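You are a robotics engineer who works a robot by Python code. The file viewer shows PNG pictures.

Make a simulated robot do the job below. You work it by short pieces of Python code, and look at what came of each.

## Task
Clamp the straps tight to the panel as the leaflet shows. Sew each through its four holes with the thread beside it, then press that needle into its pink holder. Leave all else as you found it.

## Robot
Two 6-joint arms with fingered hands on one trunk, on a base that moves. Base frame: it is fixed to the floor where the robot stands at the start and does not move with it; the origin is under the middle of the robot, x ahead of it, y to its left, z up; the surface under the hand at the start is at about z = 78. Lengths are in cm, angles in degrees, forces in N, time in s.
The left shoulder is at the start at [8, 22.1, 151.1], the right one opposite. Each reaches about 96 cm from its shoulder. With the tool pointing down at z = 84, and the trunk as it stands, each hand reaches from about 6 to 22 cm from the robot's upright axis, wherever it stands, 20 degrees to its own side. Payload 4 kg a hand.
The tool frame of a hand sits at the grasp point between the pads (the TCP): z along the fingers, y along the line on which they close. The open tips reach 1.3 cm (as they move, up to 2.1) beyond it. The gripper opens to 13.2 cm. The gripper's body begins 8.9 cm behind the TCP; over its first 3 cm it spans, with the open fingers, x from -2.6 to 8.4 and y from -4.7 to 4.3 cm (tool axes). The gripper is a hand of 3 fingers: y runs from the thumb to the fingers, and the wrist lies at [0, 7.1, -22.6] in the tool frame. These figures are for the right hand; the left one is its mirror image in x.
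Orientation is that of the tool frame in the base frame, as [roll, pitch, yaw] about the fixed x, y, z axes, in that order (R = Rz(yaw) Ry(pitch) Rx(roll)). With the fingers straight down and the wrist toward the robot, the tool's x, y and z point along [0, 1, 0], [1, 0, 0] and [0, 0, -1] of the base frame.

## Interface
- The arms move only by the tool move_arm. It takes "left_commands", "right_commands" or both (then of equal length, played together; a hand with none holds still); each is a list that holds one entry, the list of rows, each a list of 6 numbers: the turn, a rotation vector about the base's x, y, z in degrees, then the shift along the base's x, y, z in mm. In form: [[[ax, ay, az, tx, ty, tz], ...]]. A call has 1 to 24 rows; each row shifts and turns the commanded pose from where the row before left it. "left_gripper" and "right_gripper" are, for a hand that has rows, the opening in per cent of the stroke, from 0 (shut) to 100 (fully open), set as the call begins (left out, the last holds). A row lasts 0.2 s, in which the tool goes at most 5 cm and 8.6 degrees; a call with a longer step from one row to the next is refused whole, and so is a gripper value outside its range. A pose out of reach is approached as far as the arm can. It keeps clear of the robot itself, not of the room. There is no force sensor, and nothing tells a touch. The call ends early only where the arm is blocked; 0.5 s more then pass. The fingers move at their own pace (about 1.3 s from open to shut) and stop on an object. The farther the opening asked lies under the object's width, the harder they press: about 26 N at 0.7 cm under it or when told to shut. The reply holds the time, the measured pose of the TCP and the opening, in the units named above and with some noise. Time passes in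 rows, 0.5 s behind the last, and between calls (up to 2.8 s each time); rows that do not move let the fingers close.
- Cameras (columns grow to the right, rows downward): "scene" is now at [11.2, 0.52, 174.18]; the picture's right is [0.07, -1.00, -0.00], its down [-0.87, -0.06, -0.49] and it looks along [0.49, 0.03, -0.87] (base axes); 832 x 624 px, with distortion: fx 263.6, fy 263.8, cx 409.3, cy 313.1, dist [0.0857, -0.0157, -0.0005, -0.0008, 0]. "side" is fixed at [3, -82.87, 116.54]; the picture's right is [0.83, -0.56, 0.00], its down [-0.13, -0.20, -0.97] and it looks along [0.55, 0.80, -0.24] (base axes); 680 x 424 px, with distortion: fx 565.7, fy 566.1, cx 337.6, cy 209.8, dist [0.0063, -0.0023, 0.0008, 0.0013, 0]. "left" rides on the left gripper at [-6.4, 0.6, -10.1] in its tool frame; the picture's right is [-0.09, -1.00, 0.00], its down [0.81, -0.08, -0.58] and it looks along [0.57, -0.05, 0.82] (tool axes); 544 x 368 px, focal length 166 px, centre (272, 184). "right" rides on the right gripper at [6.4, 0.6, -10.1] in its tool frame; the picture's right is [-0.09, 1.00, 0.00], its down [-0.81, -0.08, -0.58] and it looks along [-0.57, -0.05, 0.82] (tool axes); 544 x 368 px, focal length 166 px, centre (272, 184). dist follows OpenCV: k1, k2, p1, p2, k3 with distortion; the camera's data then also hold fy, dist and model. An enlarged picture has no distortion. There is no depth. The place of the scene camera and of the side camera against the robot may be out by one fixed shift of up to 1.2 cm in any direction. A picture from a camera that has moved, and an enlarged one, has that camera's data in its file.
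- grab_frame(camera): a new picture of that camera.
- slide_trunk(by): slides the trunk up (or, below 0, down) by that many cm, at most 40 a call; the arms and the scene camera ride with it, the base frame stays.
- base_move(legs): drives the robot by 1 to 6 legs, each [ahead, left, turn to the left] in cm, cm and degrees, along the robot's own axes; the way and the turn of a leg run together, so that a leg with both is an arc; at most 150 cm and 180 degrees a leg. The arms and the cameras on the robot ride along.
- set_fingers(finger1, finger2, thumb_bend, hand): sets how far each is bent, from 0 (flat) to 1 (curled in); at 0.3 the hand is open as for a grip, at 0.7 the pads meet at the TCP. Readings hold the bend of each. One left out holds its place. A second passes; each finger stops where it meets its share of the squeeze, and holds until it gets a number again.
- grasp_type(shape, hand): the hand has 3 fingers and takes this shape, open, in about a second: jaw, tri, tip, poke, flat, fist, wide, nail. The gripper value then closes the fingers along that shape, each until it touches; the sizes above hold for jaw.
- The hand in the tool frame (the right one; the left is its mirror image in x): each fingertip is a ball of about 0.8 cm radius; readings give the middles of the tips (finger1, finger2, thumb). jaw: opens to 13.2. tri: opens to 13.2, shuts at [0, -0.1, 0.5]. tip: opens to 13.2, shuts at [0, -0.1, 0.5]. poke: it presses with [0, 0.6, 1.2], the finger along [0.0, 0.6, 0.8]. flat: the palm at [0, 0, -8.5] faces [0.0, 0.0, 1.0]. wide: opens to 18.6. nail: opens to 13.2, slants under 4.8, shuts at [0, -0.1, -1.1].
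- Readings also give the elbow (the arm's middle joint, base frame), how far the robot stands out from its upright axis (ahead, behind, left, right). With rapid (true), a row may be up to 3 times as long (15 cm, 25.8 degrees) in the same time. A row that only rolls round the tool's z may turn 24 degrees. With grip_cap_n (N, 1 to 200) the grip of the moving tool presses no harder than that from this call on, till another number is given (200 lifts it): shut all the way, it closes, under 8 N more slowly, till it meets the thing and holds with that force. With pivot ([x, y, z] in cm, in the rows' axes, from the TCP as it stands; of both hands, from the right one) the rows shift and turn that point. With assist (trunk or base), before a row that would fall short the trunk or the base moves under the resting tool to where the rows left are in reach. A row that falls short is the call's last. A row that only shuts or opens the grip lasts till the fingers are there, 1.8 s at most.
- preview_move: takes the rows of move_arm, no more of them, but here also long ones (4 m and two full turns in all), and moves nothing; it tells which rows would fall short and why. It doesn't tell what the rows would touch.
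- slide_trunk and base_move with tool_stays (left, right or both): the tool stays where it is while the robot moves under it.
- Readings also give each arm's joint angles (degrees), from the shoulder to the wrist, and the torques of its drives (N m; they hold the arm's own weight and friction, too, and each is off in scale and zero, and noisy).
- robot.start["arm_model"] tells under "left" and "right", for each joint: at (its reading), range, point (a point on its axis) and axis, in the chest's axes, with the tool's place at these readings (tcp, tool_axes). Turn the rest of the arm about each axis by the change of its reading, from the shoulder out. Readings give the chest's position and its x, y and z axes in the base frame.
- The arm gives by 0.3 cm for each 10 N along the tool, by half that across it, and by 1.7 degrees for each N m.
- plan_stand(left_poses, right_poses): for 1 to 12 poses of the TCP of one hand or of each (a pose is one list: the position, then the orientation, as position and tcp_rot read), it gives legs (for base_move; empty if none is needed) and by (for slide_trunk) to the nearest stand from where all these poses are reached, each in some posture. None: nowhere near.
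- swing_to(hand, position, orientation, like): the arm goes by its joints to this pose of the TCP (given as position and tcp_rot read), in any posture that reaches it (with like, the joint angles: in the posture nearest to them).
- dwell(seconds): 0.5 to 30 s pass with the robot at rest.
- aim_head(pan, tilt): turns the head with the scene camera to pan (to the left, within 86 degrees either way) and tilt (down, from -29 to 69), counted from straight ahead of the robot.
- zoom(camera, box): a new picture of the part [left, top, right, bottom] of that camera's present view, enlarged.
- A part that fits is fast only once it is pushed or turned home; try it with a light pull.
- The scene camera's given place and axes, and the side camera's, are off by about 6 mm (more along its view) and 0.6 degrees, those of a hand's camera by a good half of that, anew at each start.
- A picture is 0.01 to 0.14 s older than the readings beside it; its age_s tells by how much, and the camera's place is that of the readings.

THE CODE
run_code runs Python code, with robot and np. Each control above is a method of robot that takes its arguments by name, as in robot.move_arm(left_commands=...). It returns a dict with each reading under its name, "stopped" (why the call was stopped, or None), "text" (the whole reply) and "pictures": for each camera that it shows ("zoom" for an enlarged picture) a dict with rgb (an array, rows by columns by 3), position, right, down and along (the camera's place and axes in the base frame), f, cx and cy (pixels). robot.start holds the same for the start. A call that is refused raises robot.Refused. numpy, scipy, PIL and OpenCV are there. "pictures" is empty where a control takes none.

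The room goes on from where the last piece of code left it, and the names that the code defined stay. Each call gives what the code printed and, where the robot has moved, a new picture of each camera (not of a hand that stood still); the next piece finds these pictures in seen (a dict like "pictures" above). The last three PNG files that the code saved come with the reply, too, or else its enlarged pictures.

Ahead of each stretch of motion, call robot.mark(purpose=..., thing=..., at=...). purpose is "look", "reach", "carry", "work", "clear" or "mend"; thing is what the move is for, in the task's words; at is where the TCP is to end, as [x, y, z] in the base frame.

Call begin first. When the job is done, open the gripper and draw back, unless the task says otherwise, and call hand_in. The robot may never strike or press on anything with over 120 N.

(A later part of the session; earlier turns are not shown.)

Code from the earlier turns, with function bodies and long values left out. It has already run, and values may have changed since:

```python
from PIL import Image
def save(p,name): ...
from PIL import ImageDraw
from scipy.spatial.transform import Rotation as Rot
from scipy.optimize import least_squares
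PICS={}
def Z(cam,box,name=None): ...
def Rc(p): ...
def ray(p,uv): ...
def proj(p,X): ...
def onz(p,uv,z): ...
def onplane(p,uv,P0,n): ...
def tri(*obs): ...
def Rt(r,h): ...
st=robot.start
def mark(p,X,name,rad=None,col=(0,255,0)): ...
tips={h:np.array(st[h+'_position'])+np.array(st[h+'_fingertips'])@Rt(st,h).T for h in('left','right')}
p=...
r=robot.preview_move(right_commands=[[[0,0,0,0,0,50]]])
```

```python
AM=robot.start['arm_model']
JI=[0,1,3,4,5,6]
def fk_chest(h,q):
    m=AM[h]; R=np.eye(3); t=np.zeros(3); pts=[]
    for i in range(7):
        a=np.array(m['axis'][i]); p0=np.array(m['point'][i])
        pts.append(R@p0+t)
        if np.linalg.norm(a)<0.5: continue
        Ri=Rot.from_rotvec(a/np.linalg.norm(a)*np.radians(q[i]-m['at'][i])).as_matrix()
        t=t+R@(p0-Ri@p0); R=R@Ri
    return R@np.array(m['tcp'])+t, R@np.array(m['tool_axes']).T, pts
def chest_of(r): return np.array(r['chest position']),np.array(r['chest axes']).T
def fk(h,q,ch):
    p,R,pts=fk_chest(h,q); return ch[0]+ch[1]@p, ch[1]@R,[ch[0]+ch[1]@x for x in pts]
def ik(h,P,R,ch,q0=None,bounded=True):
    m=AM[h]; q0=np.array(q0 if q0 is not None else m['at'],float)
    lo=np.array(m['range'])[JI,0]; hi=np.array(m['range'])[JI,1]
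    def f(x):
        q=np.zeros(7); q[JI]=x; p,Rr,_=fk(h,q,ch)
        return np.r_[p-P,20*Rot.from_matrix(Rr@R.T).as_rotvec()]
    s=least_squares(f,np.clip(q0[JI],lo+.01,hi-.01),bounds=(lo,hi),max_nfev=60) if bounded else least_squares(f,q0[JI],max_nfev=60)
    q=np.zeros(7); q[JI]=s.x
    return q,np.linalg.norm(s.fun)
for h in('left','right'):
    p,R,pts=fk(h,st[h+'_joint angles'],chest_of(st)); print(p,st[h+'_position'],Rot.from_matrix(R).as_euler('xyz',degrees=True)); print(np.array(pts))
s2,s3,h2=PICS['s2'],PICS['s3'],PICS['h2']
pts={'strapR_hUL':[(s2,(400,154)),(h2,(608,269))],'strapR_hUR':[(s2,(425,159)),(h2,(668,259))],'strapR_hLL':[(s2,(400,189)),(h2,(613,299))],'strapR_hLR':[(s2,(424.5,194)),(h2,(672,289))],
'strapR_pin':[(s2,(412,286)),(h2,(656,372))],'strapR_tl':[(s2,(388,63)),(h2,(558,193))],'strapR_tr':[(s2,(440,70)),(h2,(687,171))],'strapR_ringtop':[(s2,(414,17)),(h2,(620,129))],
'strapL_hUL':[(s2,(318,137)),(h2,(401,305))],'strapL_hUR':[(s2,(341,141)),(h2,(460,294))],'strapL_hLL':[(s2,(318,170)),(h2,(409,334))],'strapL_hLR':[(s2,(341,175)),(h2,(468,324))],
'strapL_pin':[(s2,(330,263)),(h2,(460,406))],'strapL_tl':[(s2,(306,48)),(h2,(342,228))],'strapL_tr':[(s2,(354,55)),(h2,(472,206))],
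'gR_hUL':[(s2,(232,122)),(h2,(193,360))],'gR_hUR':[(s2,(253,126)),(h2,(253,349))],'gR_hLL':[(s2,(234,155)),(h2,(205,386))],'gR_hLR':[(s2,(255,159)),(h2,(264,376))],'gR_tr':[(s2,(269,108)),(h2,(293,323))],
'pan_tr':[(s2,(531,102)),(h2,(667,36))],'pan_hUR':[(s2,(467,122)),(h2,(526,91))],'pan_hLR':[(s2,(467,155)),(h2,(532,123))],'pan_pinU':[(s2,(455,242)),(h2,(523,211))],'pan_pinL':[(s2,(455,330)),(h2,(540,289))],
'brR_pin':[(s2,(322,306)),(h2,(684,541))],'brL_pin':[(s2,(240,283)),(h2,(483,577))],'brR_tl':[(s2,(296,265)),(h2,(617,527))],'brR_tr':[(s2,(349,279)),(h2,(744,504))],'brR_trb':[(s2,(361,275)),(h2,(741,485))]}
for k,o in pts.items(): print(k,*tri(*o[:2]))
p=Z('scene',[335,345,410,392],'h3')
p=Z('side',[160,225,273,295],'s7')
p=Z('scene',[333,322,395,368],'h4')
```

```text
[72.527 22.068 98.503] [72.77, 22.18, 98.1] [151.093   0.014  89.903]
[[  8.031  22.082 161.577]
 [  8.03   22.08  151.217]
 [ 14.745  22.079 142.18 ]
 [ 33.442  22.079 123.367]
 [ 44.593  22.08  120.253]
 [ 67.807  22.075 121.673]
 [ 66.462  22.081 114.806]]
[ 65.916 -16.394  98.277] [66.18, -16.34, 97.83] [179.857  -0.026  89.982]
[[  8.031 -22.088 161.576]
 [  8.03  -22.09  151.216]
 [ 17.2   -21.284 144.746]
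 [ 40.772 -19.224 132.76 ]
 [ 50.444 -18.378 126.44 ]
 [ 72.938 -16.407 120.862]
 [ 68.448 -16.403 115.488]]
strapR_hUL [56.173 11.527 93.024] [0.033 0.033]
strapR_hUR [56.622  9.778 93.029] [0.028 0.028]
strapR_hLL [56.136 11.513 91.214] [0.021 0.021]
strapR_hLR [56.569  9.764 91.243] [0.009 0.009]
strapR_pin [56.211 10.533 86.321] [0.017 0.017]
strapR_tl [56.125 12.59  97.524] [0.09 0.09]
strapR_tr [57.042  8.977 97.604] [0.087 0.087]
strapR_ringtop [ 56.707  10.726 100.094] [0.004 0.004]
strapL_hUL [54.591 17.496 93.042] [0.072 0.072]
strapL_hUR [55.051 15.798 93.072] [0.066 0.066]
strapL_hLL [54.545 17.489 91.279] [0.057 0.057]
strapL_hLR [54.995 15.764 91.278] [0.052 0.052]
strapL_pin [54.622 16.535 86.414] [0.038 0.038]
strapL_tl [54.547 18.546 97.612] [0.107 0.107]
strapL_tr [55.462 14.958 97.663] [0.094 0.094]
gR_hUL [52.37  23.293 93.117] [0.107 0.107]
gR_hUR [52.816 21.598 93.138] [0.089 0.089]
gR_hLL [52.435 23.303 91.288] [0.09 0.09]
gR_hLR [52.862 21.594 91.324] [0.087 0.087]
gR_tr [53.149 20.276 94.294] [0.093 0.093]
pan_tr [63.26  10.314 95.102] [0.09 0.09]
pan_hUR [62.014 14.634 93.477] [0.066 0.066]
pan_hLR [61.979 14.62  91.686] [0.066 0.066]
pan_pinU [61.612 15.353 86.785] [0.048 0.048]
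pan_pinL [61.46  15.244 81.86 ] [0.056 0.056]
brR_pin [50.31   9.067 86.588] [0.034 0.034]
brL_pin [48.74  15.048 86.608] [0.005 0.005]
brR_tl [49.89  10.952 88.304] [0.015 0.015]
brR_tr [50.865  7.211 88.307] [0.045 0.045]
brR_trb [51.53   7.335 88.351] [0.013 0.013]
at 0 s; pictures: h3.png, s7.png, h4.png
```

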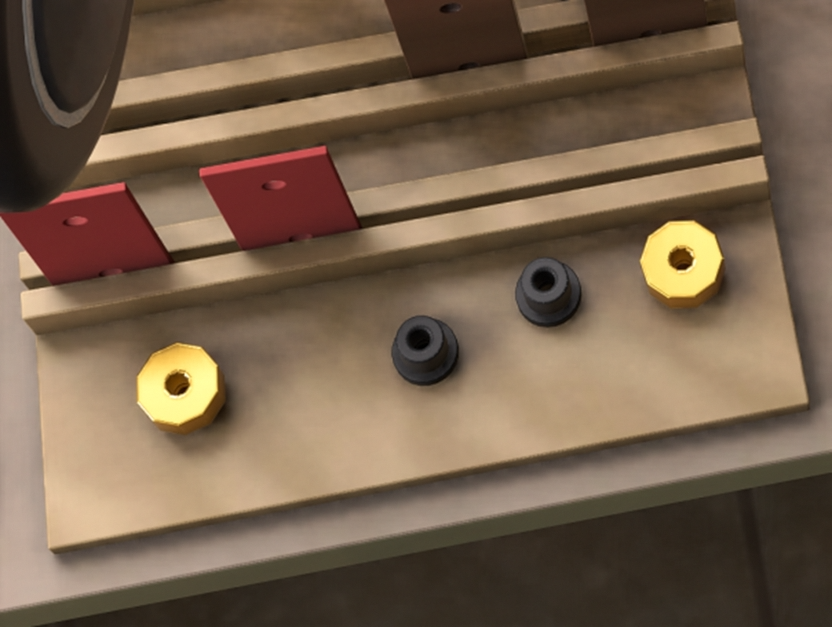

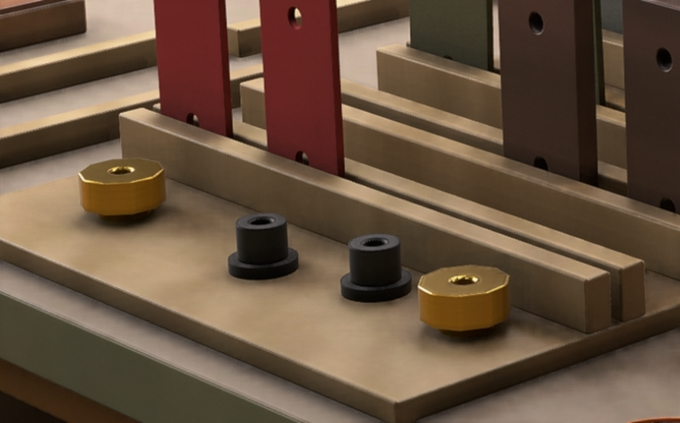

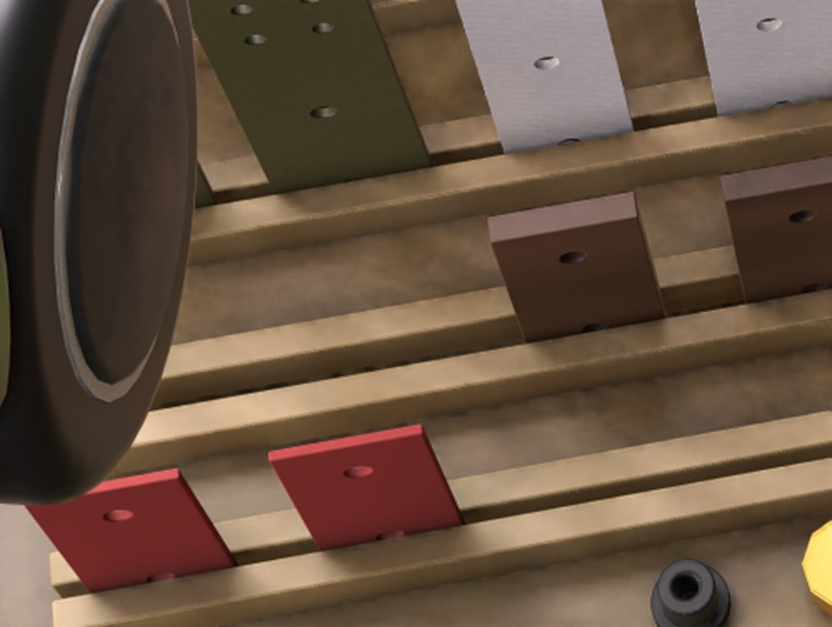

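```python
s7,h3,h4=PICS['s7'],PICS['h3'],PICS['h4']
pts={'nutL':[(s7,(121,170)),(h3,(177,383))],'nutR':[(s7,(463,280)),(h3,(681,259))],'capL':[(s7,(262,221)),(h3,(420,337))],'capR':[(s7,(375,242)),(h3,(545,278))],
'boardFR':[(s7,(394,403)),(h3,(807,403))],
'redR_pin':[(s3,(272,112)),(h4,(358,471))],'redL_pin':[(s3,(181,84)),(h4,(118,516))],'redR_tl':[(s3,(242,62)),(h4,(271,460))],'redR_tr':[(s3,(301,79)),(h4,(422,433))],'redL_tr':[(s3,(208,52)),(h4,(179,477))],
'rail1_fr':[(s7,(585,281)),(h3,(766,179))]}
for k,o in pts.items(): print(k,*tri(*o[:2]))
p=Z('side',[270,295,383,365],'s8')
p=Z('scene',[432,340,502,385],'h5')
p=Z('right',[80,40,210,185],'r4')
```

```text
nutL [37.368 22.964 81.541] [0.035 0.035]
nutR [42.496  7.283 81.399] [0.104 0.104]
capL [39.326 15.419 81.553] [0.075 0.075]
capR [41.528 11.631 81.531] [0.099 0.099]
boardFR [38.378  2.902 79.877] [0.172 0.172]
redR_pin [42.371 19.789 86.732] [0.011 0.011]
redL_pin [40.794 25.714 86.785] [0.034 0.034]
redR_tl [41.939 21.659 88.421] [0.011 0.011]
redR_tr [42.904 17.955 88.396] [0.001 0.001]
redL_tr [41.356 23.895 88.435] [0.034 0.034]
rail1_fr [45.323  4.72  81.575] [0.139 0.139]
at 0 s; pictures: s8.png, h5.png, r4.png
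```

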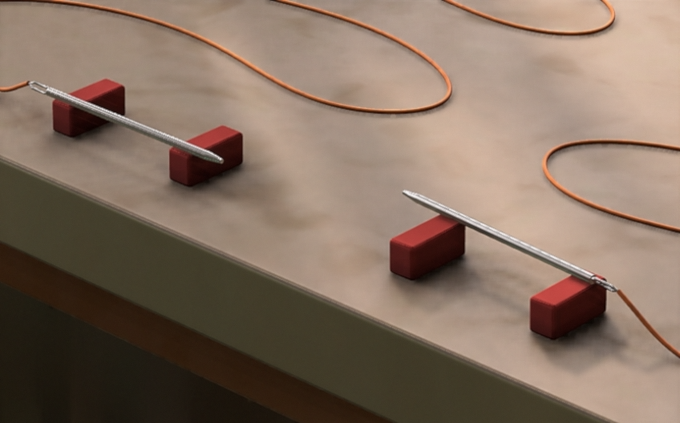

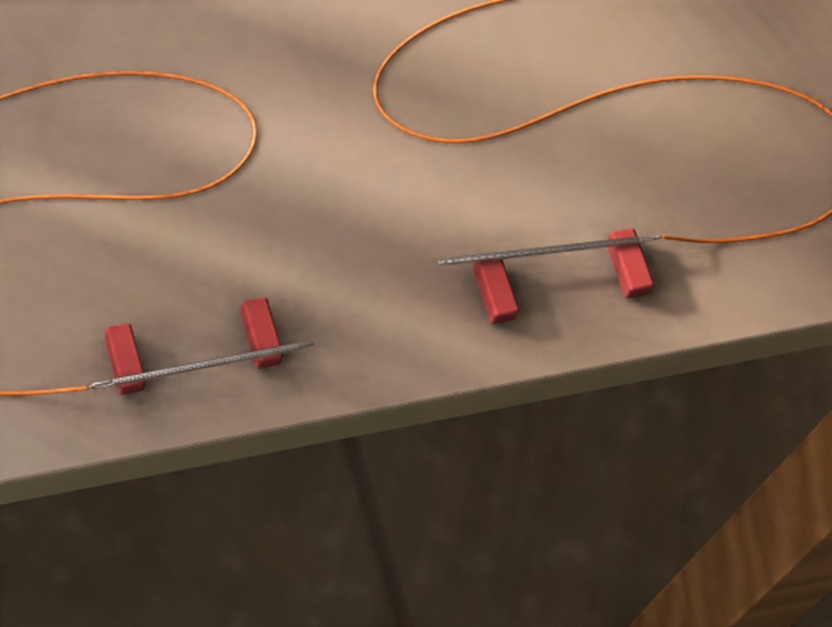

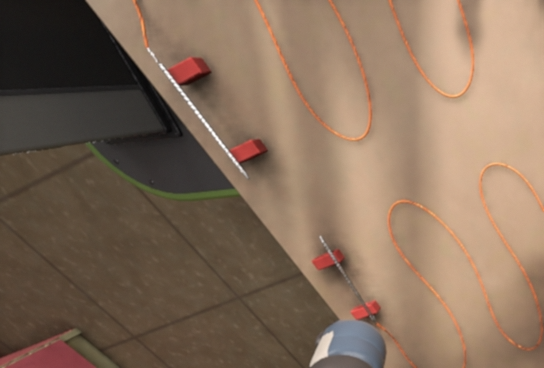

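```python
s8,h5,r4=PICS['s8'],PICS['h5'],PICS['r4']
pts={'nL_tip':[(s8,(223,161)),(h5,(313,344)),(r4,(247,177))],'nL_eye':[(s8,(28,83)),(h5,(90,387)),(r4,(148,48))],'nR_tip':[(s8,(403,192)),(h5,(438,263)),(r4,(320,235))],'nR_eye':[(s8,(618,291)),(h5,(662,237))]}
for k,o in pts.items(): print(k,*tri(*o[:2]))
p=Z('side',[305,240,418,310],'s9')
p=Z('side',[400,270,513,340],'s10')
p=Z('scene',[402,300,502,345],'h6')
```

```text
nL_tip [ 43.747 -15.263  79.994] [0.237 0.237]
nL_eye [41.905 -8.43  80.072] [0.244 0.244]
nR_tip [ 46.581 -19.192  79.969] [0.291 0.291]
nR_eye [ 47.871 -26.204  79.926] [0.335 0.335]
at 0 s; pictures: s9.png, s10.png, h6.png
```

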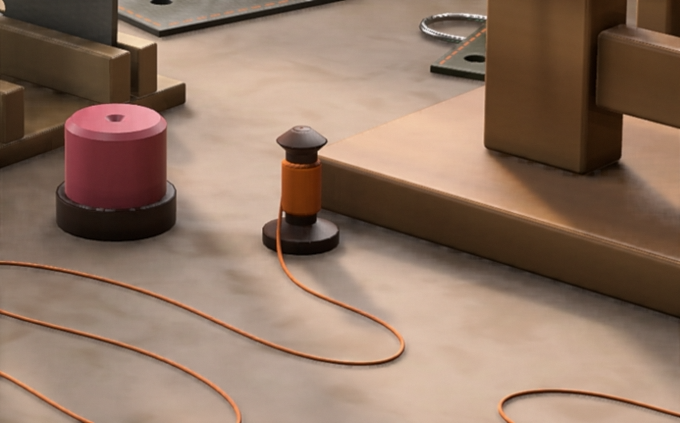

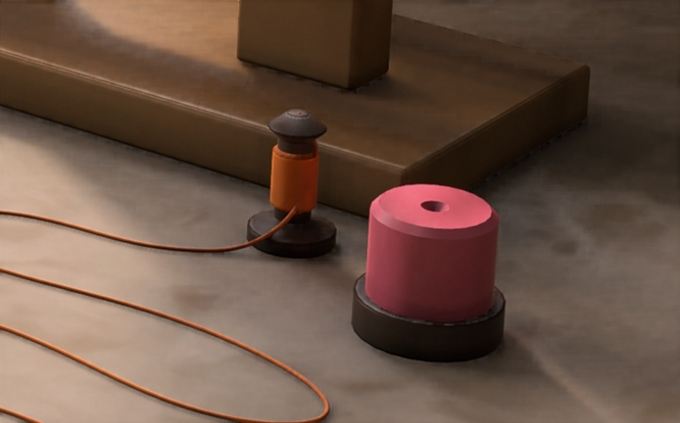

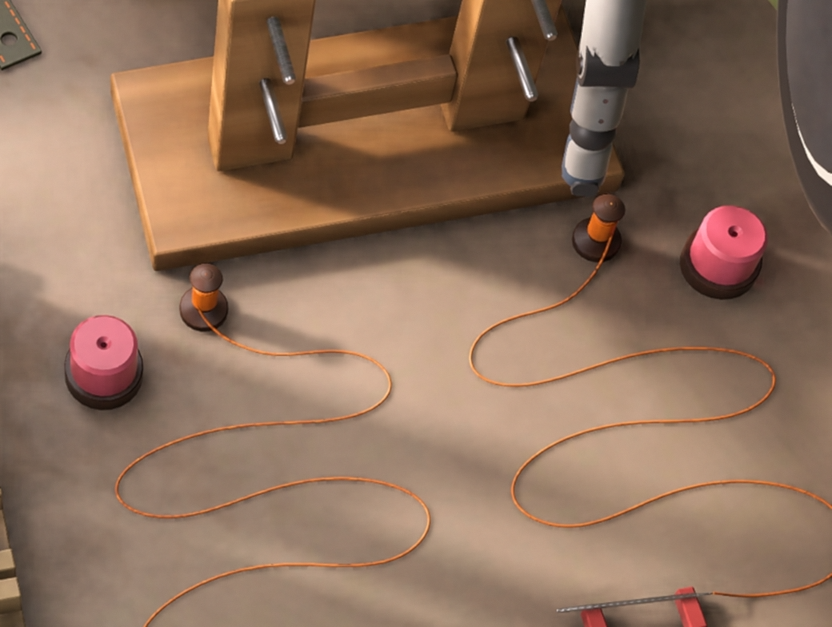

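```python
s9,s10,h6=PICS['s9'],PICS['s10'],PICS['h6']
pts={'holdL':[(s9,(115,117)),(h6,(103,343))],'holdR':[(s10,(434,206)),(h6,(733,231))],'spoolL':[(s9,(301,128)),(h6,(206,273))],'spoolR':[(s10,(298,113)),(h6,(609,204))],
'baseFR':[(s10,(402,173)),(h6,(622,172))],'baseFRb':[(s10,(402,226)),(h6,(619,189))]}
for k,o in pts.items(): print(k,*tri(*o[:2]))
p=Z('side',[400,150,680,325],'s11')
p=Z('scene',[390,215,570,340],'h7')
p=Z('side',[60,0,520,200],'s12')
```

```text
holdL [57.627  1.655 82.381] [0.09 0.09]
holdR [ 65.506 -27.997  82.148] [0.291 0.291]
spoolL [61.461 -2.967 82.619] [0.14 0.14]
spoolR [ 66.506 -22.125  82.464] [0.222 0.222]
baseFR [ 69.492 -23.306  80.497] [0.313 0.313]
baseFRb [ 69.411 -23.48   79.024] [0.304 0.304]
at 0 s; pictures: s11.png, h7.png, s12.png
```

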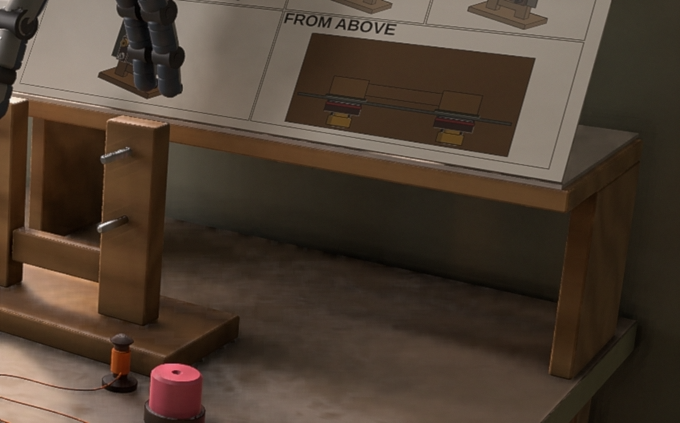

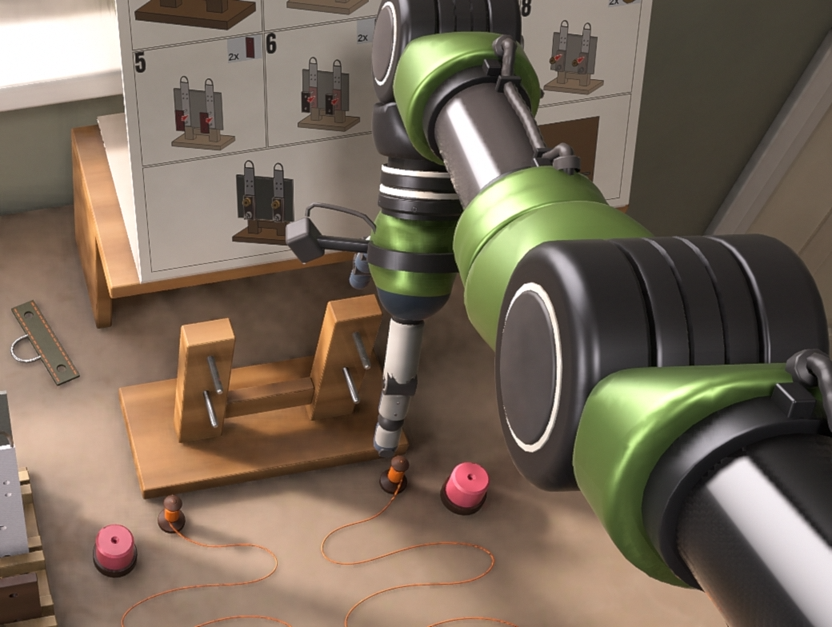

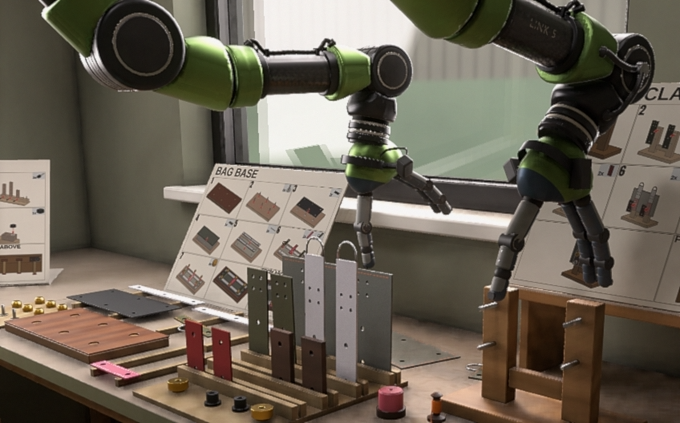

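```python
p=Z('left',[400,60,544,200],'l1')
p=Z('left',[420,160,544,345],'l2')
p=Z('left',[250,0,390,130],'l4')
```

```text
at 0 s; pictures: l1.png, l2.png, l4.png
```

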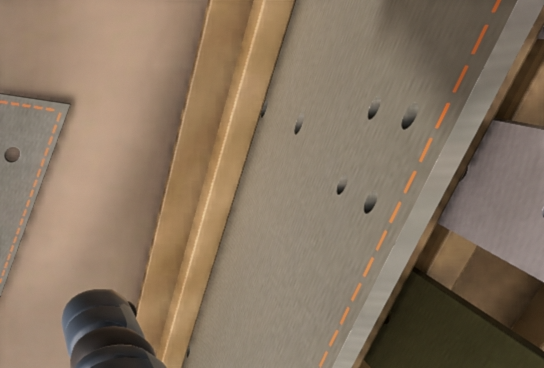

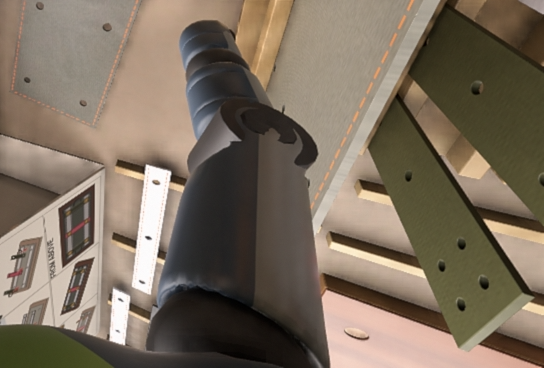

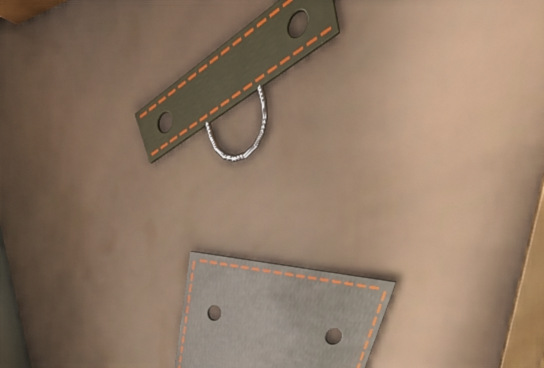

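```python
p=Z('scene',[348,268,412,312],'h8')
p=Z('scene',[450,280,500,322]); PICS['h9']=p; mark(p,tips['right'],'h9',0.8)
p=Z('side',[280,110,393,180]); PICS['s13']=p; mark(p,tips['left'],'s13',0.8)
```

```text
at 0 s; pictures: h8.png, h9.png, s13.png
```

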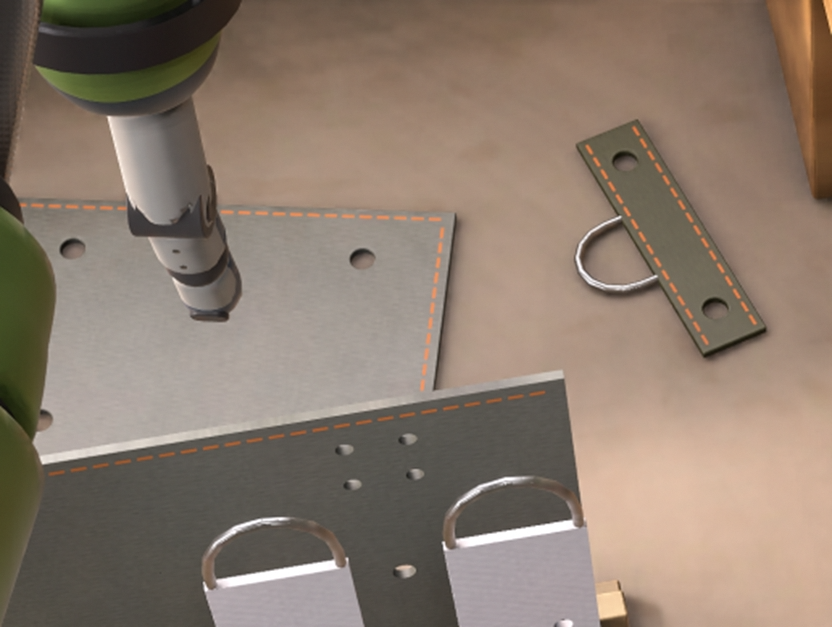

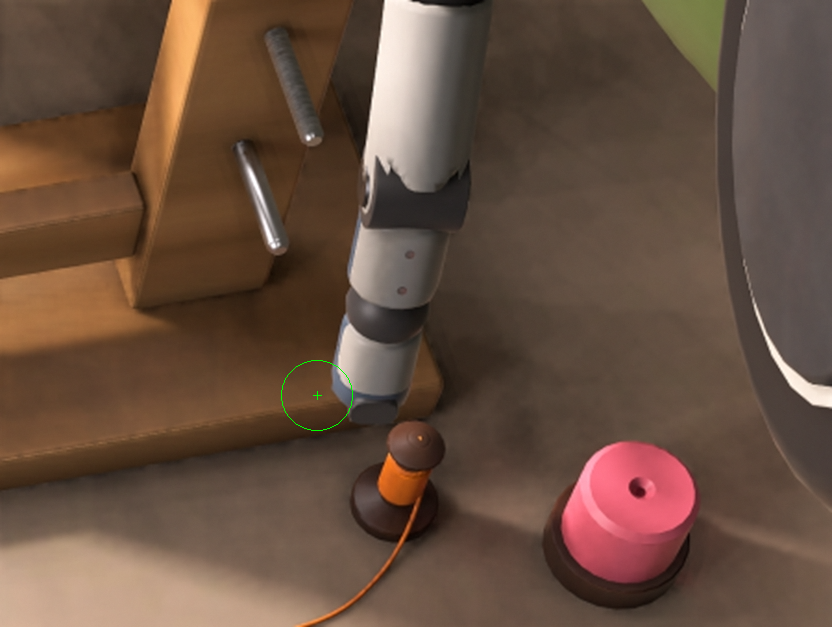

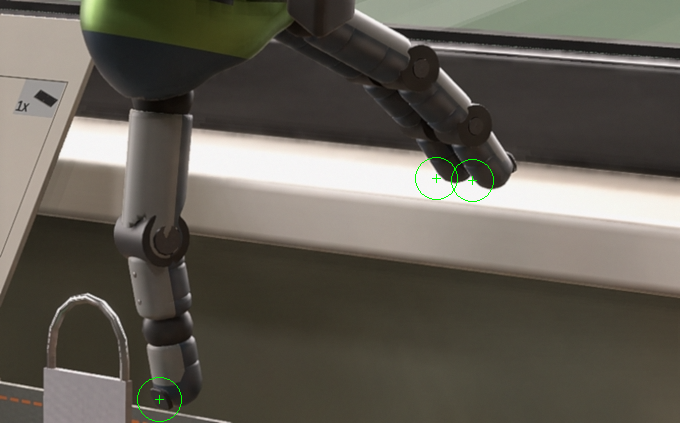

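```python
from scipy.sparse import lil_matrix
OBS=[]   # (landmark, picture, uv, sigma_px)
PRI={}   # landmark -> (xyz, sigma)
def ob(name,*items,s=1.5):
    for pn,uv in items: OBS.append((name,PICS[pn],np.array(uv,float),s))
for k,p in PICS.items(): p['key']=(p['cam'],0)
ob('LUt',('s1',(118,118)),('h1',(278,278)),s=2.5);ob('LLt',('s1',(114,277)),('h1',(266,352)),s=2.5)
ob('RUt',('s1',(460,186)),('h1',(605,223)),('r1',(204,208)),s=2.5);ob('RLt',('s1',(452,356)),('h1',(581,299)),('r1',(189,160)),s=2.5)
ob('Rfl',('s1',(468,88)),('h1',(533,124)),('r1',(328,126)),s=2);ob('Rfr',('s1',(588,108)),('h1',(636,105)),('r1',(341,252)),s=2)
ob('Rbl',('s1',(507,76)),('h1',(517,79)),('r1',(409,98)),s=2);ob('Lfl',('s1',(135,30)),('h1',(205,179)),s=2);ob('Lfr',('s1',(240,46)),('h1',(310,159)),s=2)
ob('holdL',('s9',(115,117)),('h6',(103,343)));ob('holdR',('s10',(434,206)),('h6',(733,231)),('r1',(131,307)),('h9',(641,487)))
ob('spoolL',('s9',(301,128)),('h6',(206,272)));ob('spoolR',('s10',(298,113)),('h9',(420,438)),('r1',(143,216)))
ob('nL_tip',('s8',(223,161)),('h5',(313,344)),('r4',(247,177)));ob('nL_eye',('s8',(28,83)),('h5',(90,387)),('r4',(148,48)))
ob('nR_tip',('s8',(403,192)),('h5',(438,263)),('r4',(320,235)));ob('nR_eye',('s8',(618,291)),('h5',(662,237)))
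for n,a,b in [('sR_UL',(400,154),(608,269)),('sR_UR',(425,159),(668,259)),('sR_LL',(400,189),(613,299)),('sR_LR',(424.5,194),(672,289)),('sR_pin',(412,286),(656,372)),
 ('sL_UL',(318,137),(401,305)),('sL_UR',(341,141),(460,294)),('sL_LL',(318,170),(409,334)),('sL_LR',(341,175),(468,324)),('sL_pin',(330,263),(460,406)),
 ('gR_UL',(232,122),(193,360)),('gR_UR',(253,126),(253,349)),('gR_LL',(234,155),(205,386)),('gR_LR',(255,159),(264,376)),
 ('pan_UR',(467,122),(526,91)),('pan_LR',(467,155),(532,123)),('pan_pinU',(455,242),(523,211)),('pan_pinL',(455,330),(540,289)),('bR_pin',(322,306),(684,541)),('bL_pin',(240,283),(483,577))]:
    ob(n,('s2',a),('h2',b),s=1)
ob('pan_UR',('l1',(409,118)),s=5); ob('pan_LR',('l1',(374,110)),s=5); ob('pan_pinU',('l1',(298,126)),s=5)
ob('nutL',('s7',(121,170)),('h3',(177,383)));ob('nutR',('s7',(463,280)),('h3',(681,259)));ob('capL',('s7',(262,221)),('h3',(420,337)));ob('capR',('s7',(375,242)),('h3',(545,278)))
ob('rR_pin',('s3',(272,112)),('h4',(358,471)));ob('rL_pin',('s3',(181,84)),('h4',(118,516)))
ob('tab1',('l4',(165,122)),('h8',(624,161)),s=1);ob('tab2',('l4',(298,23)),('h8',(715,308)),('s1',(116,384)),('s9',(474,59)),s=1.5)
ob('gp1',('l4',(214,313)),('h8',(362,258)),('s2',(655,309)),s=1.5);ob('gp2',('l4',(334,336)),('l1',(12,155)),('s2',(559,327)),s=1.5)
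ob('gL_UL',('s2',(170,106)),('l2',(461,305)),s=3);ob('gL_UR',('s2',(191,110)),('l2',(484,283)),s=3);ob('gL_LL',('s2',(171,138)),('l2',(442,266)),s=3);ob('gL_LR',('s2',(191,142)),('l2',(462,244)),s=3);ob('gL_pin',('s2',(183,226)),('l2',(408,177)),s=3)
ob('t0_Rth',('s6',(128,238)),('h9',(371,377)),s=3);ob('t0_Rf1',('s6',(505,172)),('r3',(262,127)),s=3);ob('t0_Rf2',('s6',(565,185)),('r3',(232,247)),s=3)
ob('t0_Lth',('s13',(178,384)),('h8',(211,287)),('l1',(100,325)),s=3);ob('t0_Lf1',('s13',(454,162)),('l3',(272,122)),s=3);ob('t0_Lf2',('s13',(492,166)),('l3',(303,238)),s=3)
for h,H in(('left','L'),('right','R')):
    nom=np.array([[1.2,7.4,.5],[-1.2,7.4,.5],[0,-7.55,.4]])*([-1,1,1] if h=='left' else [1,1,1])
    T=np.array(st[h+'_position'])+nom@Rt(st,h).T
    for n,x in zip(('f1','f2','th'),T): PRI['t0_'+H+n]=(x,0.13)
CAL={c:np.zeros(6) for c in('scene','side','left','right')}; POSE={}; LM={}
def cor(p,cal=None,pose=None):
    cal=CAL[p['cam']] if cal is None else cal
    if pose is None: pose=POSE.get(p.get('key'),np.zeros(6))
    R=Rc(p); U,_,V=np.linalg.svd(R); R=U@V
    q=dict(p); q['position']=np.array(p['position'])+R@cal[:3]+pose[:3]
    R2=Rot.from_rotvec(np.radians(pose[3:])).as_matrix()@R@Rot.from_rotvec(np.radians(cal[3:])).as_matrix()
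    q['right'],q['down'],q['along']=R2.T
    return q
def BA(show=True,sp=(0.06,0.12)):
    cams=list(CAL); names=sorted({o[0] for o in OBS}); keys=sorted({o[1]['key'] for o in OBS if o[1]['cam']!='side'})
    for n in names:
        if n not in LM:
            oo=[(cor(o[1]),o[2]) for o in OBS if o[0]==n]
            LM[n]=PRI[n][0].copy() if n in PRI else tri(*oo)[0]
    x0=np.r_[np.concatenate([CAL[c] for c in cams]),np.concatenate([POSE.get(k,np.zeros(6)) for k in keys]),np.concatenate([LM[n] for n in names])]
    o1=24;o2=24+6*len(keys); ni={n:i for i,n in enumerate(names)}; ki={k:i for i,k in enumerate(keys)}
    groups={}
    for j,o in enumerate(OBS): groups.setdefault(id(o[1]),[]).append(j)
    pr=[n for n in names if n in PRI]
    def f(x):
        res=np.zeros((len(OBS),2)); L=x[o2:].reshape(-1,3)
        for js in groups.values():
            p=OBS[js[0]][1]; c=cams.index(p['cam'])
            q=cor(p,x[6*c:6*c+6],x[o1+6*ki[p['key']]:o1+6*ki[p['key']]+6] if p['key'] in ki else np.zeros(6))
            res[js]=(np.atleast_2d(proj(q,L[[ni[OBS[j][0]] for j in js]]))-np.array([OBS[j][2] for j in js]))/np.array([OBS[j][3] for j in js])[:,None]
        sg=np.r_[[.6]*3,[.5]*3,[.6]*3,[.5]*3,[.25]*3,[.25]*3,[.25]*3,[.25]*3]
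        return np.r_[res.ravel(),x[:24]/sg,x[o1:o2]/np.tile([sp[0]]*3+[sp[1]]*3,len(keys)),np.concatenate([(L[ni[n]]-PRI[n][0])/PRI[n][1] for n in pr])]
    s=least_squares(f,x0,loss='soft_l1',f_scale=2,max_nfev=25,x_scale='jac'); x=s.x
    for i,c in enumerate(cams): CAL[c]=x[6*i:6*i+6]
    for k,i in ki.items(): POSE[k]=x[o1+6*i:o1+6*i+6]
    for n,i in ni.items(): LM[n]=x[o2+3*i:o2+3*i+3]
    r=s.fun[:2*len(OBS)].reshape(-1,2)
    print('rms',np.sqrt((r**2).mean()))
    for c in cams: print(c,CAL[c])
    for j in np.argsort(-np.linalg.norm(r,axis=1))[:5]: print('  worst',OBS[j][0],OBS[j][1]['key'],r[j]*OBS[j][3])
    if show:
        for n in names: print(n,LM[n],(LM[n]-PRI[n][0]) if n in PRI else '')
BA()
print(POSE)
```

```text
rms 1.1300641022824187
scene [-0.094  0.022  0.427 -0.016 -0.081  0.71 ]
side [ 0.107  0.113  1.048 -0.108 -0.114 -0.343]
left [ 0.018 -0.235 -1.026  0.32   0.21  -0.701]
right [-0.159  0.741  0.027 -0.668 -0.122 -0.198]
  worst t0_Lf2 ('side', 0) [-35.828   1.267]
  worst t0_Lf1 ('side', 0) [34.609  6.739]
  worst t0_Lth ('left', 0) [-10.272  -7.213]
  worst t0_Lf1 ('left', 0) [0.622 5.964]
  worst t0_Lth ('scene', 0) [-4.893  1.746]
LLt [65.613 -5.554 87.933] 
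LUt [65.573 -5.594 92.887] 
Lfl [68.347 -2.879 94.772] 
Lfr [69.402 -6.561 94.802] 
RLt [ 68.464 -17.11   87.986] 
RUt [ 68.466 -17.093  92.891] 
Rbl [ 73.238 -13.919  94.811] 
Rfl [ 71.319 -14.381  94.796] 
Rfr [ 72.262 -18.046  94.794] 
bL_pin [49.092 15.681 85.997] 
bR_pin [50.602  9.645 86.022] 
capL [39.725 16.19  80.838] 
capR [41.895 12.348 80.857] 
gL_LL [51.777 29.976 90.706] 
gL_LR [52.22  28.259 90.731] 
gL_UL [51.825 30.023 92.516] 
gL_UR [52.296 28.274 92.548] 
gL_pin [51.896 29.108 85.774] 
gR_LL [52.827 23.936 90.675] 
gR_LR [53.232 22.208 90.723] 
gR_UL [52.751 23.916 92.507] 
gR_UR [53.182 22.198 92.543] 
gp1 [78.285 19.989 78.856] 
gp2 [71.242 19.919 78.906] 
holdL [57.829  2.157 81.909] 
holdR [ 65.302 -27.6    81.938] 
nL_eye [42.143 -7.819 79.502] 
nL_tip [ 43.913 -14.665  79.505] 
nR_eye [ 47.932 -25.65   79.515] 
nR_tip [ 46.707 -18.629  79.509] 
nutL [37.821 23.83  80.758] 
nutR [42.831  7.961 80.76 ] 
pan_LR [62.235 15.091 91.189] 
pan_UR [62.274 15.097 92.975] 
pan_pinL [61.748 15.797 81.337] 
pan_pinU [61.905 15.873 86.264] 
rL_pin [41.253 26.534 86.043] 
rR_pin [42.786 20.526 86.042] 
sL_LL [54.872 18.05  90.716] 
sL_LR [55.301 16.308 90.726] 
sL_UL [54.908 18.045 92.482] 
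sL_UR [55.349 16.33  92.523] 
sL_pin [54.955 17.125 85.841] 
sR_LL [56.398 12.017 90.694] 
sR_LR [56.812 10.254 90.735] 
sR_UL [56.427 12.019 92.507] 
sR_UR [56.854 10.256 92.522] 
sR_pin [56.487 11.065 85.798] 
spoolL [61.597 -2.496 82.198] 
spoolR [ 66.38  -21.754  82.218] 
t0_Lf1 [ 79.455  20.352 101.367] [-0.049 -0.616  0.164]
t0_Lf2 [ 79.821  22.922 101.145] [ 0.312 -0.446 -0.058]
t0_Lth [66.091 21.074 94.37 ] [-0.242 -1.117  0.236]
t0_Rf1 [ 73.349 -15.819  97.558] [-0.228 -0.692  0.239]
t0_Rf2 [ 73.375 -18.103  97.637] [-0.206 -0.577  0.322]
t0_Rth [ 58.666 -16.954  97.646] [ 0.037 -0.601  0.203]
tab1 [82.899 11.487 78.714] 
tab2 [76.771  7.922 78.929] 
{('left', 0): array([ 0.006,  0.004, -0.029, -0.094, -0.029,  0.042]), ('right', 0): array([-0.015, -0.008,  0.005, -0.077,  0.048,  0.029]), ('scene', 0): array([-0.005,  0.041, -0.011,  0.091,  0.02 ,  0.055])}
at 0 s; pictures: none, as the robot has not moved
```

```python
for i,o in enumerate(OBS):
    if o[1] is PICS['s13'] and o[0] in('t0_Lf1','t0_Lf2'):
        OBS[i]=('t0_Lf2' if o[0]=='t0_Lf1' else 't0_Lf1',)+o[1:]
BA(False);BA()
```

```text
rms 0.3453911974753124
scene [-0.591 -0.095 -0.543 -0.136 -0.482  0.753]
side [-0.317  0.255  0.525 -0.15  -0.125 -0.214]
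left [-0.159  0.138 -0.077 -0.119 -0.115 -0.102]
right [-0.121  0.129 -0.217 -0.23  -0.003 -0.2  ]
  worst t0_Lth ('left', 0) [-3.433 -2.939]
  worst t0_Lth ('side', 0) [-3.195 -3.099]
  worst pan_UR ('left', 0) [5.417 3.474]
  worst nL_tip ('right', 0) [1.663 0.854]
  worst pan_pinU ('left', 0) [ 6.071 -0.608]
rms 0.34539117884230447
scene [-0.591 -0.095 -0.543 -0.136 -0.482  0.753]
side [-0.317  0.255  0.525 -0.15  -0.125 -0.214]
left [-0.159  0.138 -0.077 -0.119 -0.115 -0.102]
right [-0.121  0.129 -0.217 -0.23  -0.003 -0.2  ]
  worst t0_Lth ('left', 0) [-3.433 -2.939]
  worst t0_Lth ('side', 0) [-3.195 -3.099]
  worst pan_UR ('left', 0) [5.417 3.474]
  worst nL_tip ('right', 0) [1.663 0.854]
  worst pan_pinU ('left', 0) [ 6.071 -0.608]
LLt [65.825 -4.648 87.413] 
LUt [65.784 -4.714 92.448] 
Lfl [68.605 -1.964 94.357] 
Lfr [69.672 -5.698 94.382] 
RLt [ 68.686 -16.386  87.463] 
RUt [ 68.672 -16.402  92.455] 
Rbl [ 73.517 -13.201  94.393] 
Rfl [ 71.564 -13.669  94.385] 
Rfr [ 72.521 -17.378  94.378] 
bL_pin [49.063 16.901 85.501] 
bR_pin [50.591 10.768 85.523] 
capL [39.541 17.429 80.287] 
capR [41.743 13.527 80.301] 
gL_LL [51.874 31.529 90.228] 
gL_LR [52.325 29.768 90.245] 
gL_UL [51.919 31.559 92.067] 
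gL_UR [52.398 29.763 92.088] 
gL_pin [52.    30.695 85.215] 
gR_LL [52.876 25.283 90.243] 
gR_LR [53.286 23.524 90.291] 
gR_UL [52.803 25.252 92.105] 
gR_UR [53.239 23.504 92.141] 
gp1 [78.736 21.351 78.151] 
gp2 [71.598 21.253 78.229] 
holdL [57.925  3.198 81.318] 
holdR [ 65.5   -26.978  81.289] 
nL_eye [41.987 -6.937 78.915] 
nL_tip [ 43.787 -13.877  78.904] 
nR_eye [ 47.869 -25.007  78.888] 
nR_tip [ 46.626 -17.89   78.891] 
nutL [37.611 25.2   80.21 ] 
nutR [42.691  9.072 80.2  ] 
pan_LR [62.442 16.301 90.723] 
pan_UR [62.489 16.296 92.534] 
pan_pinL [61.919 17.068 80.725] 
pan_pinU [62.094 17.122 85.725] 
rL_pin [41.106 27.931 85.567] 
rR_pin [42.659 21.819 85.564] 
sL_LL [54.947 19.296 90.28 ] 
sL_LR [55.38  17.525 90.29 ] 
sL_UL [54.987 19.281 92.075] 
sL_UR [55.432 17.537 92.115] 
sL_pin [55.022 18.381 85.326] 
sR_LL [56.489 13.164 90.254] 
sR_LR [56.907 11.372 90.295] 
sR_UL [56.521 13.156 92.096] 
sR_UR [56.952 11.365 92.111] 
sR_pin [56.571 12.223 85.277] 
spoolL [61.75  -1.521 81.597] 
spoolR [ 66.591 -21.055  81.585] 
t0_Lf1 [ 79.514  20.962 101.191] [ 0.009 -0.006 -0.012]
t0_Lf2 [ 79.54   23.326 101.183] [ 0.032 -0.042 -0.02 ]
t0_Lth [66.261 22.175 94.133] [-0.072 -0.016 -0.001]
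t0_Rf1 [ 73.555 -15.171  97.278] [-0.022 -0.044 -0.041]
t0_Rf2 [ 73.586 -17.517  97.327] [0.005 0.01  0.012]
t0_Rth [ 58.703 -16.33   97.383] [ 0.073  0.022 -0.061]
tab1 [83.097 12.685 78.402] 
tab2 [77.147  9.085 78.239]
at 0 s; pictures: none, as the robot has not moved
```

```python
def setW():
    global O,A,U,RW
    d=(LM['LUt']+LM['LLt']-LM['RUt']-LM['RLt']); d[2]=0; U=d/np.linalg.norm(d); A=np.array([U[1],-U[0],0]); RW=np.array([A,U,[0,0,1]]).T
    m=(LM['LUt']+LM['LLt']+LM['RUt']+LM['RLt'])/4; f=np.mean([(LM[k]-m)@A for k in('Lfl','Lfr','Rfl','Rfr')])
    O=m+A*f; O[2]=0
setW()
def W(X): return (np.array(X)-O)@RW
def B(w): return O+np.array(w,float)@RW.T
print(O,np.degrees(np.arctan2(A[1],A[0])))
for n in sorted(LM): print(n,W(LM[n]))
def C(n): return cor(PICS[n])
def T2(*it): 
    X,e=tri(*[(C(n),uv) for n,uv in it]); return W(X),e
print('shelf FR top',W(onz(C('s11'),(555,376),78)), 'shelf FL foot',W(onz(C('h7'),(99,327),78)))
print('leaflet BL',W(onz(C('h7'),(140,283),93)),W(onz(C('h7'),(140,283),91)))
print('leaflet BR',T2(('s11',(561,184)),('h7',(629,205))))
def Rw(z,y):
    z=np.array(z,float);z/=np.linalg.norm(z);y=np.array(y,float);y=y-z*(y@z);y/=np.linalg.norm(y)
    return RW@np.array([np.cross(y,z),y,z]).T
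ch0=chest_of(st)
def chz(dz): return (ch0[0]+[0,0,dz],ch0[1])
def best_ik(h,P,R,ch):
    out=[]
    for q0 in([0,35,0,55,0,-100,0],[0,20,0,80,80,-60,0],[0,20,0,80,-80,-60,0],[0,20,0,80,0,60,0],[0,20,0,80,80,60,-90],[0,20,0,80,-80,60,90]):
        q,e=ik(h,P,R,ch,q0)
        if e<0.05 and not any(np.abs(q-o).max()<2 for o in out): out.append(q)
    return out
for nm,w in [('gL',(-8.3,43.6,92)),('gR',(-8.6,37.3,92)),('pan',(-1.7,37,93)),('sR',(-8.3,24.6,95)),('standL',(0,6,99.5)),('standR',(0,-6,99.5)),('standR-',(-5,-6,99.5))]:
    for dz in(0,7):
        print(nm,dz,[np.round(q[JI]) for q in best_ik('left',B(w),Rw([0,0,-1],[1,0,0]),chz(dz))])
```

```text
[70.599 -9.713  0.   ] 13.791183505486034
LLt [-3.429  6.057 87.413]
LUt [-3.485  6.004 92.448]
Lfl [-0.089  8.002 94.357]
Lfr [ 0.056  4.121 94.382]
RLt [-3.448 -6.025 87.463]
RUt [-3.466 -6.036 92.455]
Rbl [ 2.003 -4.083 94.393]
Rfl [-0.006 -4.071 94.385]
Rfr [ 0.039 -7.901 94.378]
bL_pin [-14.571  30.981  85.501]
bR_pin [-14.549  24.66   85.523]
capL [-23.692  33.764  80.287]
capR [-22.484  29.449  80.301]
gL_LL [-8.354 44.518 90.228]
gL_LR [-8.336 42.699 90.245]
gL_UL [-8.303 44.535 92.067]
gL_UR [-8.266 42.677 92.088]
gL_pin [-8.43  43.678 85.215]
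gR_LL [-8.869 38.213 90.243]
gR_LR [-8.891 36.406 90.291]
gR_UL [-8.947 38.2   92.105]
gR_UR [-8.941 36.398 92.141]
gp1 [15.307 28.229 78.151]
gp2 [ 8.352 29.836 78.229]
holdL [-9.231 15.56  81.318]
holdR [ -9.067 -15.551  81.289]
nL_eye [-27.126   9.517  78.915]
nL_tip [-27.032   2.348  78.904]
nR_eye [-25.721  -9.434  78.888]
nR_tip [-25.231  -2.226  78.891]
nutL [-23.714  41.77   80.21 ]
nutR [-22.625  24.896  80.2  ]
pan_LR [-1.72  27.209 90.723]
pan_UR [-1.676 27.193 92.534]
pan_pinL [-2.046 28.078 80.725]
pan_pinU [-1.863 28.089 85.725]
rL_pin [-19.669  43.59   85.567]
rR_pin [-19.618  37.283  85.564]
sL_LL [-8.285 31.904 90.28 ]
sL_LR [-8.287 30.081 90.29 ]
sL_UL [-8.25  31.88  92.075]
sL_UR [-8.234 30.08  92.115]
sL_pin [-8.431 30.998 85.326]
sR_LL [-8.25  25.582 90.254]
sR_LR [-8.271 23.742 90.295]
sR_UL [-8.221 25.566 92.096]
sR_UR [-8.229 23.724 92.111]
sR_pin [-8.394 24.648 85.277]
spoolL [-6.641 10.065 81.597]
spoolR [ -6.597 -10.059  81.585]
t0_Lf1 [ 15.97   27.666 101.191]
t0_Lf2 [ 16.559  29.956 101.183]
t0_Lth [ 3.389 32.003 94.133]
t0_Rf1 [ 1.57  -6.004 97.278]
t0_Rf2 [ 1.04  -8.29  97.327]
t0_Rth [-13.131  -3.59   97.383]
tab1 [17.477 18.773 78.402]
tab2 [10.84  16.695 78.239]
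shelf FR top [ 15.049 -31.486  78.   ] shelf FL foot [15.047 12.34  78.   ]
leaflet BL [ 7.882 10.11  93.   ] [ 9.429  9.753 91.   ]
leaflet BR (array([  7.685, -32.102,  93.415]), array([0.032, 0.032]))
gL 0 []
gL 7 []
gR 0 []
gR 7 []
pan 0 []
pan 7 []
sR 0 []
sR 7 [array([  -8.,   33.,   44.,   15., -114.,   24.])]
standL 0 []
standL 7 []
standR 0 []
standR 7 []
standR- 0 []
standR- 7 []
at 0 s; pictures: none, as the robot has not moved
```

```python
# fast analytic-ish IK: use numeric Jacobian-free LM from geometric Jacobian
def _rod(a,t):
    K=np.array([[0,-a[2],a[1]],[a[2],0,-a[0]],[-a[1],a[0],0]]); return np.eye(3)+np.sin(t)*K+(1-np.cos(t))*K@K
MD={h:dict(ax=[np.array(AM[h]['axis'][i])/np.linalg.norm(AM[h]['axis'][i]) for i in JI],pt=[np.array(AM[h]['point'][i]) for i in JI],at=np.array(AM[h]['at'])[JI],rg=np.array(AM[h]['range'])[JI],tcp=np.array(AM[h]['tcp']),R=Rot.from_matrix(np.array(AM[h]['tool_axes']).T).as_matrix()) for h in AM}
def fkj(h,q):
    m=MD[h];R=np.eye(3);t=np.zeros(3);P=[];Ax=[]
    for i in range(6):
        P.append(R@m['pt'][i]+t);Ax.append(R@m['ax'][i]);Ri=_rod(m['ax'][i],np.radians(q[i]-m['at'][i]))
        t=t+R@(m['pt'][i]-Ri@m['pt'][i]);R=R@Ri
    return R@m['tcp']+t,R@m['R'],np.array(P),np.array(Ax)
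def ik6(h,P,R,ch,q0,it=40):
    Pc=ch[1].T@(np.array(P)-ch[0]);Rcx=ch[1].T@R;q=np.array(q0,float)
    for _ in range(it):
        p,Rr,Ps,Ax=fkj(h,q);e=np.r_[Pc-p,20*Rot.from_matrix(Rcx@Rr.T).as_rotvec()]
        if np.linalg.norm(e)<0.005: break
        J=np.vstack([np.cross(Ax,p-Ps).T,20*Ax.T]);d=np.linalg.solve(J.T@J+0.3*np.eye(6),J.T@e)
        m=np.abs(d).max()
        q+=np.degrees(d*min(1,0.5/m))
    return q,np.linalg.norm(e)
def margin(h,q): rg=MD[h]['rg']; return np.minimum(q-rg[:,0],rg[:,1]-q).min()
def allik(h,P,R,ch,mm=0):
    q,e=ik6(h,P,R,ch,[0,25,70,20,-70,0])
    if e>0.05 or q[2]<0: q,e=ik6(h,P,R,ch,[0,25,70,-90,-70,60])
    if e>0.05: return []
    out=[]
    for qq in(q,np.r_[q[:3],q[3]+180,-q[4]-2*FL[h],q[5]+180]):
        qq=qq.copy();qq[[3,5]]=(qq[[3,5]]+180)%360-180;qq[4]=(qq[4]+180)%360-180
        qq,e=ik6(h,P,R,ch,qq,10)
        if e<0.05 and margin(h,qq)>mm: out.append(qq)
    return out
FL={}
for h in MD:
    m=MD[h]; ang=np.degrees(np.arccos(m['ax'][3]@m['ax'][5])); print(h,ang,m['at'][4]); FL[h]=0
locs=[('gL',(-8.3,43.6,92)),('pan',(-1.7,34,93)),('sR',(-8.3,24.6,95)),('stL',(0,6,99.5)),('stR',(0,-6,99.5))]
for h in('left','right'):
  for sy in(1,-1):
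    for t in(-90,-60,-30,0,30,60,90):
        R=Rw([0,-np.sin(np.radians(t)),-np.cos(np.radians(t))],[sy,0,0])
        print(h,'y=%+da'%sy,'z to right by',t,[(nm,[dz for dz in(7,0,-10,-20,-30) if allik(h,B(w),R,chz(dz))]) for nm,w in locs])
```

```text
left 104.6459186816019 -104.65
right 115.77348761206133 -115.77
left y=+1a z to right by -90 [('gL', []), ('pan', []), ('sR', []), ('stL', []), ('stR', [])]
left y=+1a z to right by -60 [('gL', []), ('pan', []), ('sR', []), ('stL', []), ('stR', [])]
left y=+1a z to right by -30 [('gL', [7]), ('pan', []), ('sR', []), ('stL', []), ('stR', [])]
left y=+1a z to right by 0 [('gL', []), ('pan', []), ('sR', [7]), ('stL', []), ('stR', [])]
left y=+1a z to right by 30 [('gL', [7]), ('pan', []), ('sR', [7]), ('stL', []), ('stR', [])]
left y=+1a z to right by 60 [('gL', []), ('pan', []), ('sR', []), ('stL', [-10]), ('stR', [-20, -30])]
left y=+1a z to right by 90 [('gL', []), ('pan', []), ('sR', []), ('stL', [-20, -30]), ('stR', [-30])]
left y=-1a z to right by -90 [('gL', [-10, -20, -30]), ('pan', [-20, -30]), ('sR', [-20, -30]), ('stL', []), ('stR', [])]
left y=-1a z to right by -60 [('gL', [7, 0, -10, -20, -30]), ('pan', [0, -10, -20, -30]), ('sR', [0, -10, -20, -30]), ('stL', []), ('stR', [])]
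left y=-1a z to right by -30 [('gL', [7, 0, -10, -20, -30]), ('pan', [7, 0, -10, -20, -30]), ('sR', [7, 0, -10, -20, -30]), ('stL', [-20, -30]), ('stR', [])]
left y=-1a z to right by 0 [('gL', []), ('pan', [7, 0, -10, -20, -30]), ('sR', [7, 0, -10, -20, -30]), ('stL', [7, 0, -10, -20, -30]), ('stR', [-10, -20, -30])]
left y=-1a z to right by 30 [('gL', [7, 0, -10, -20, -30]), ('pan', [7, 0, -10, -20, -30]), ('sR', [7, 0, -10, -20, -30]), ('stL', [7, 0, -10, -20, -30]), ('stR', [0, -10, -20, -30])]
left y=-1a z to right by 60 [('gL', [7, 0, -10, -20, -30]), ('pan', [7, 0, -10, -20, -30]), ('sR', [7, 0, -10, -20, -30]), ('stL', [7, 0, -10, -20, -30]), ('stR', [0, -10, -20, -30])]
left y=-1a z to right by 90 [('gL', [-10, -20, -30]), ('pan', [-10, -20, -30]), ('sR', [0, -10, -20, -30]), ('stL', [0, -10, -20, -30]), ('stR', [-10, -20, -30])]
right y=+1a z to right by -90 [('gL', [-30]), ('pan', []), ('sR', []), ('stL', []), ('stR', [])]
right y=+1a z to right by -60 [('gL', [-20]), ('pan', []), ('sR', []), ('stL', []), ('stR', [])]
right y=+1a z to right by -30 [('gL', [-20]), ('pan', []), ('sR', []), ('stL', []), ('stR', [])]
right y=+1a z to right by 0 [('gL', []), ('pan', []), ('sR', []), ('stL', []), ('stR', [])]
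right y=+1a z to right by 30 [('gL', []), ('pan', []), ('sR', []), ('stL', []), ('stR', [])]
right y=+1a z to right by 60 [('gL', []), ('pan', []), ('sR', []), ('stL', []), ('stR', [])]
right y=+1a z to right by 90 [('gL', []), ('pan', []), ('sR', []), ('stL', []), ('stR', [])]
right y=-1a z to right by -90 [('gL', [-10, -20, -30]), ('pan', [-20, -30]), ('sR', [-10, -20, -30]), ('stL', [-20, -30]), ('stR', [-20, -30])]
right y=-1a z to right by -60 [('gL', [0, -10, -20, -30]), ('pan', [-10, -20, -30]), ('sR', [7, 0, -10, -20, -30]), ('stL', [0, -10, -20, -30]), ('stR', [-10, -20, -30])]
right y=-1a z to right by -30 [('gL', [0, -10, -20, -30]), ('pan', [0, -10, -20, -30]), ('sR', [7, 0, -10, -20, -30]), ('stL', [7, 0, -10, -20, -30]), ('stR', [7, 0, -10, -20, -30])]
right y=-1a z to right by 0 [('gL', [-10, -20, -30]), ('pan', [-10, -20, -30]), ('sR', [7, 0, -10, -20, -30]), ('stL', []), ('stR', [7, 0, -10])]
right y=-1a z to right by 30 [('gL', [-30]), ('pan', [-20, -30]), ('sR', [0, -10, -20, -30]), ('stL', [7, 0, -10, -20, -30]), ('stR', [7, 0, -10, -20, -30])]
right y=-1a z to right by 60 [('gL', []), ('pan', []), ('sR', [-20, -30]), ('stL', [-10, -20, -30]), ('stR', [0, -10, -20, -30])]
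right y=-1a z to right by 90 [('gL', []), ('pan', []), ('sR', [-30]), ('stL', [-20, -30]), ('stR', [-10, -20, -30])]
at 0 s; pictures: none, as the robot has not moved
```

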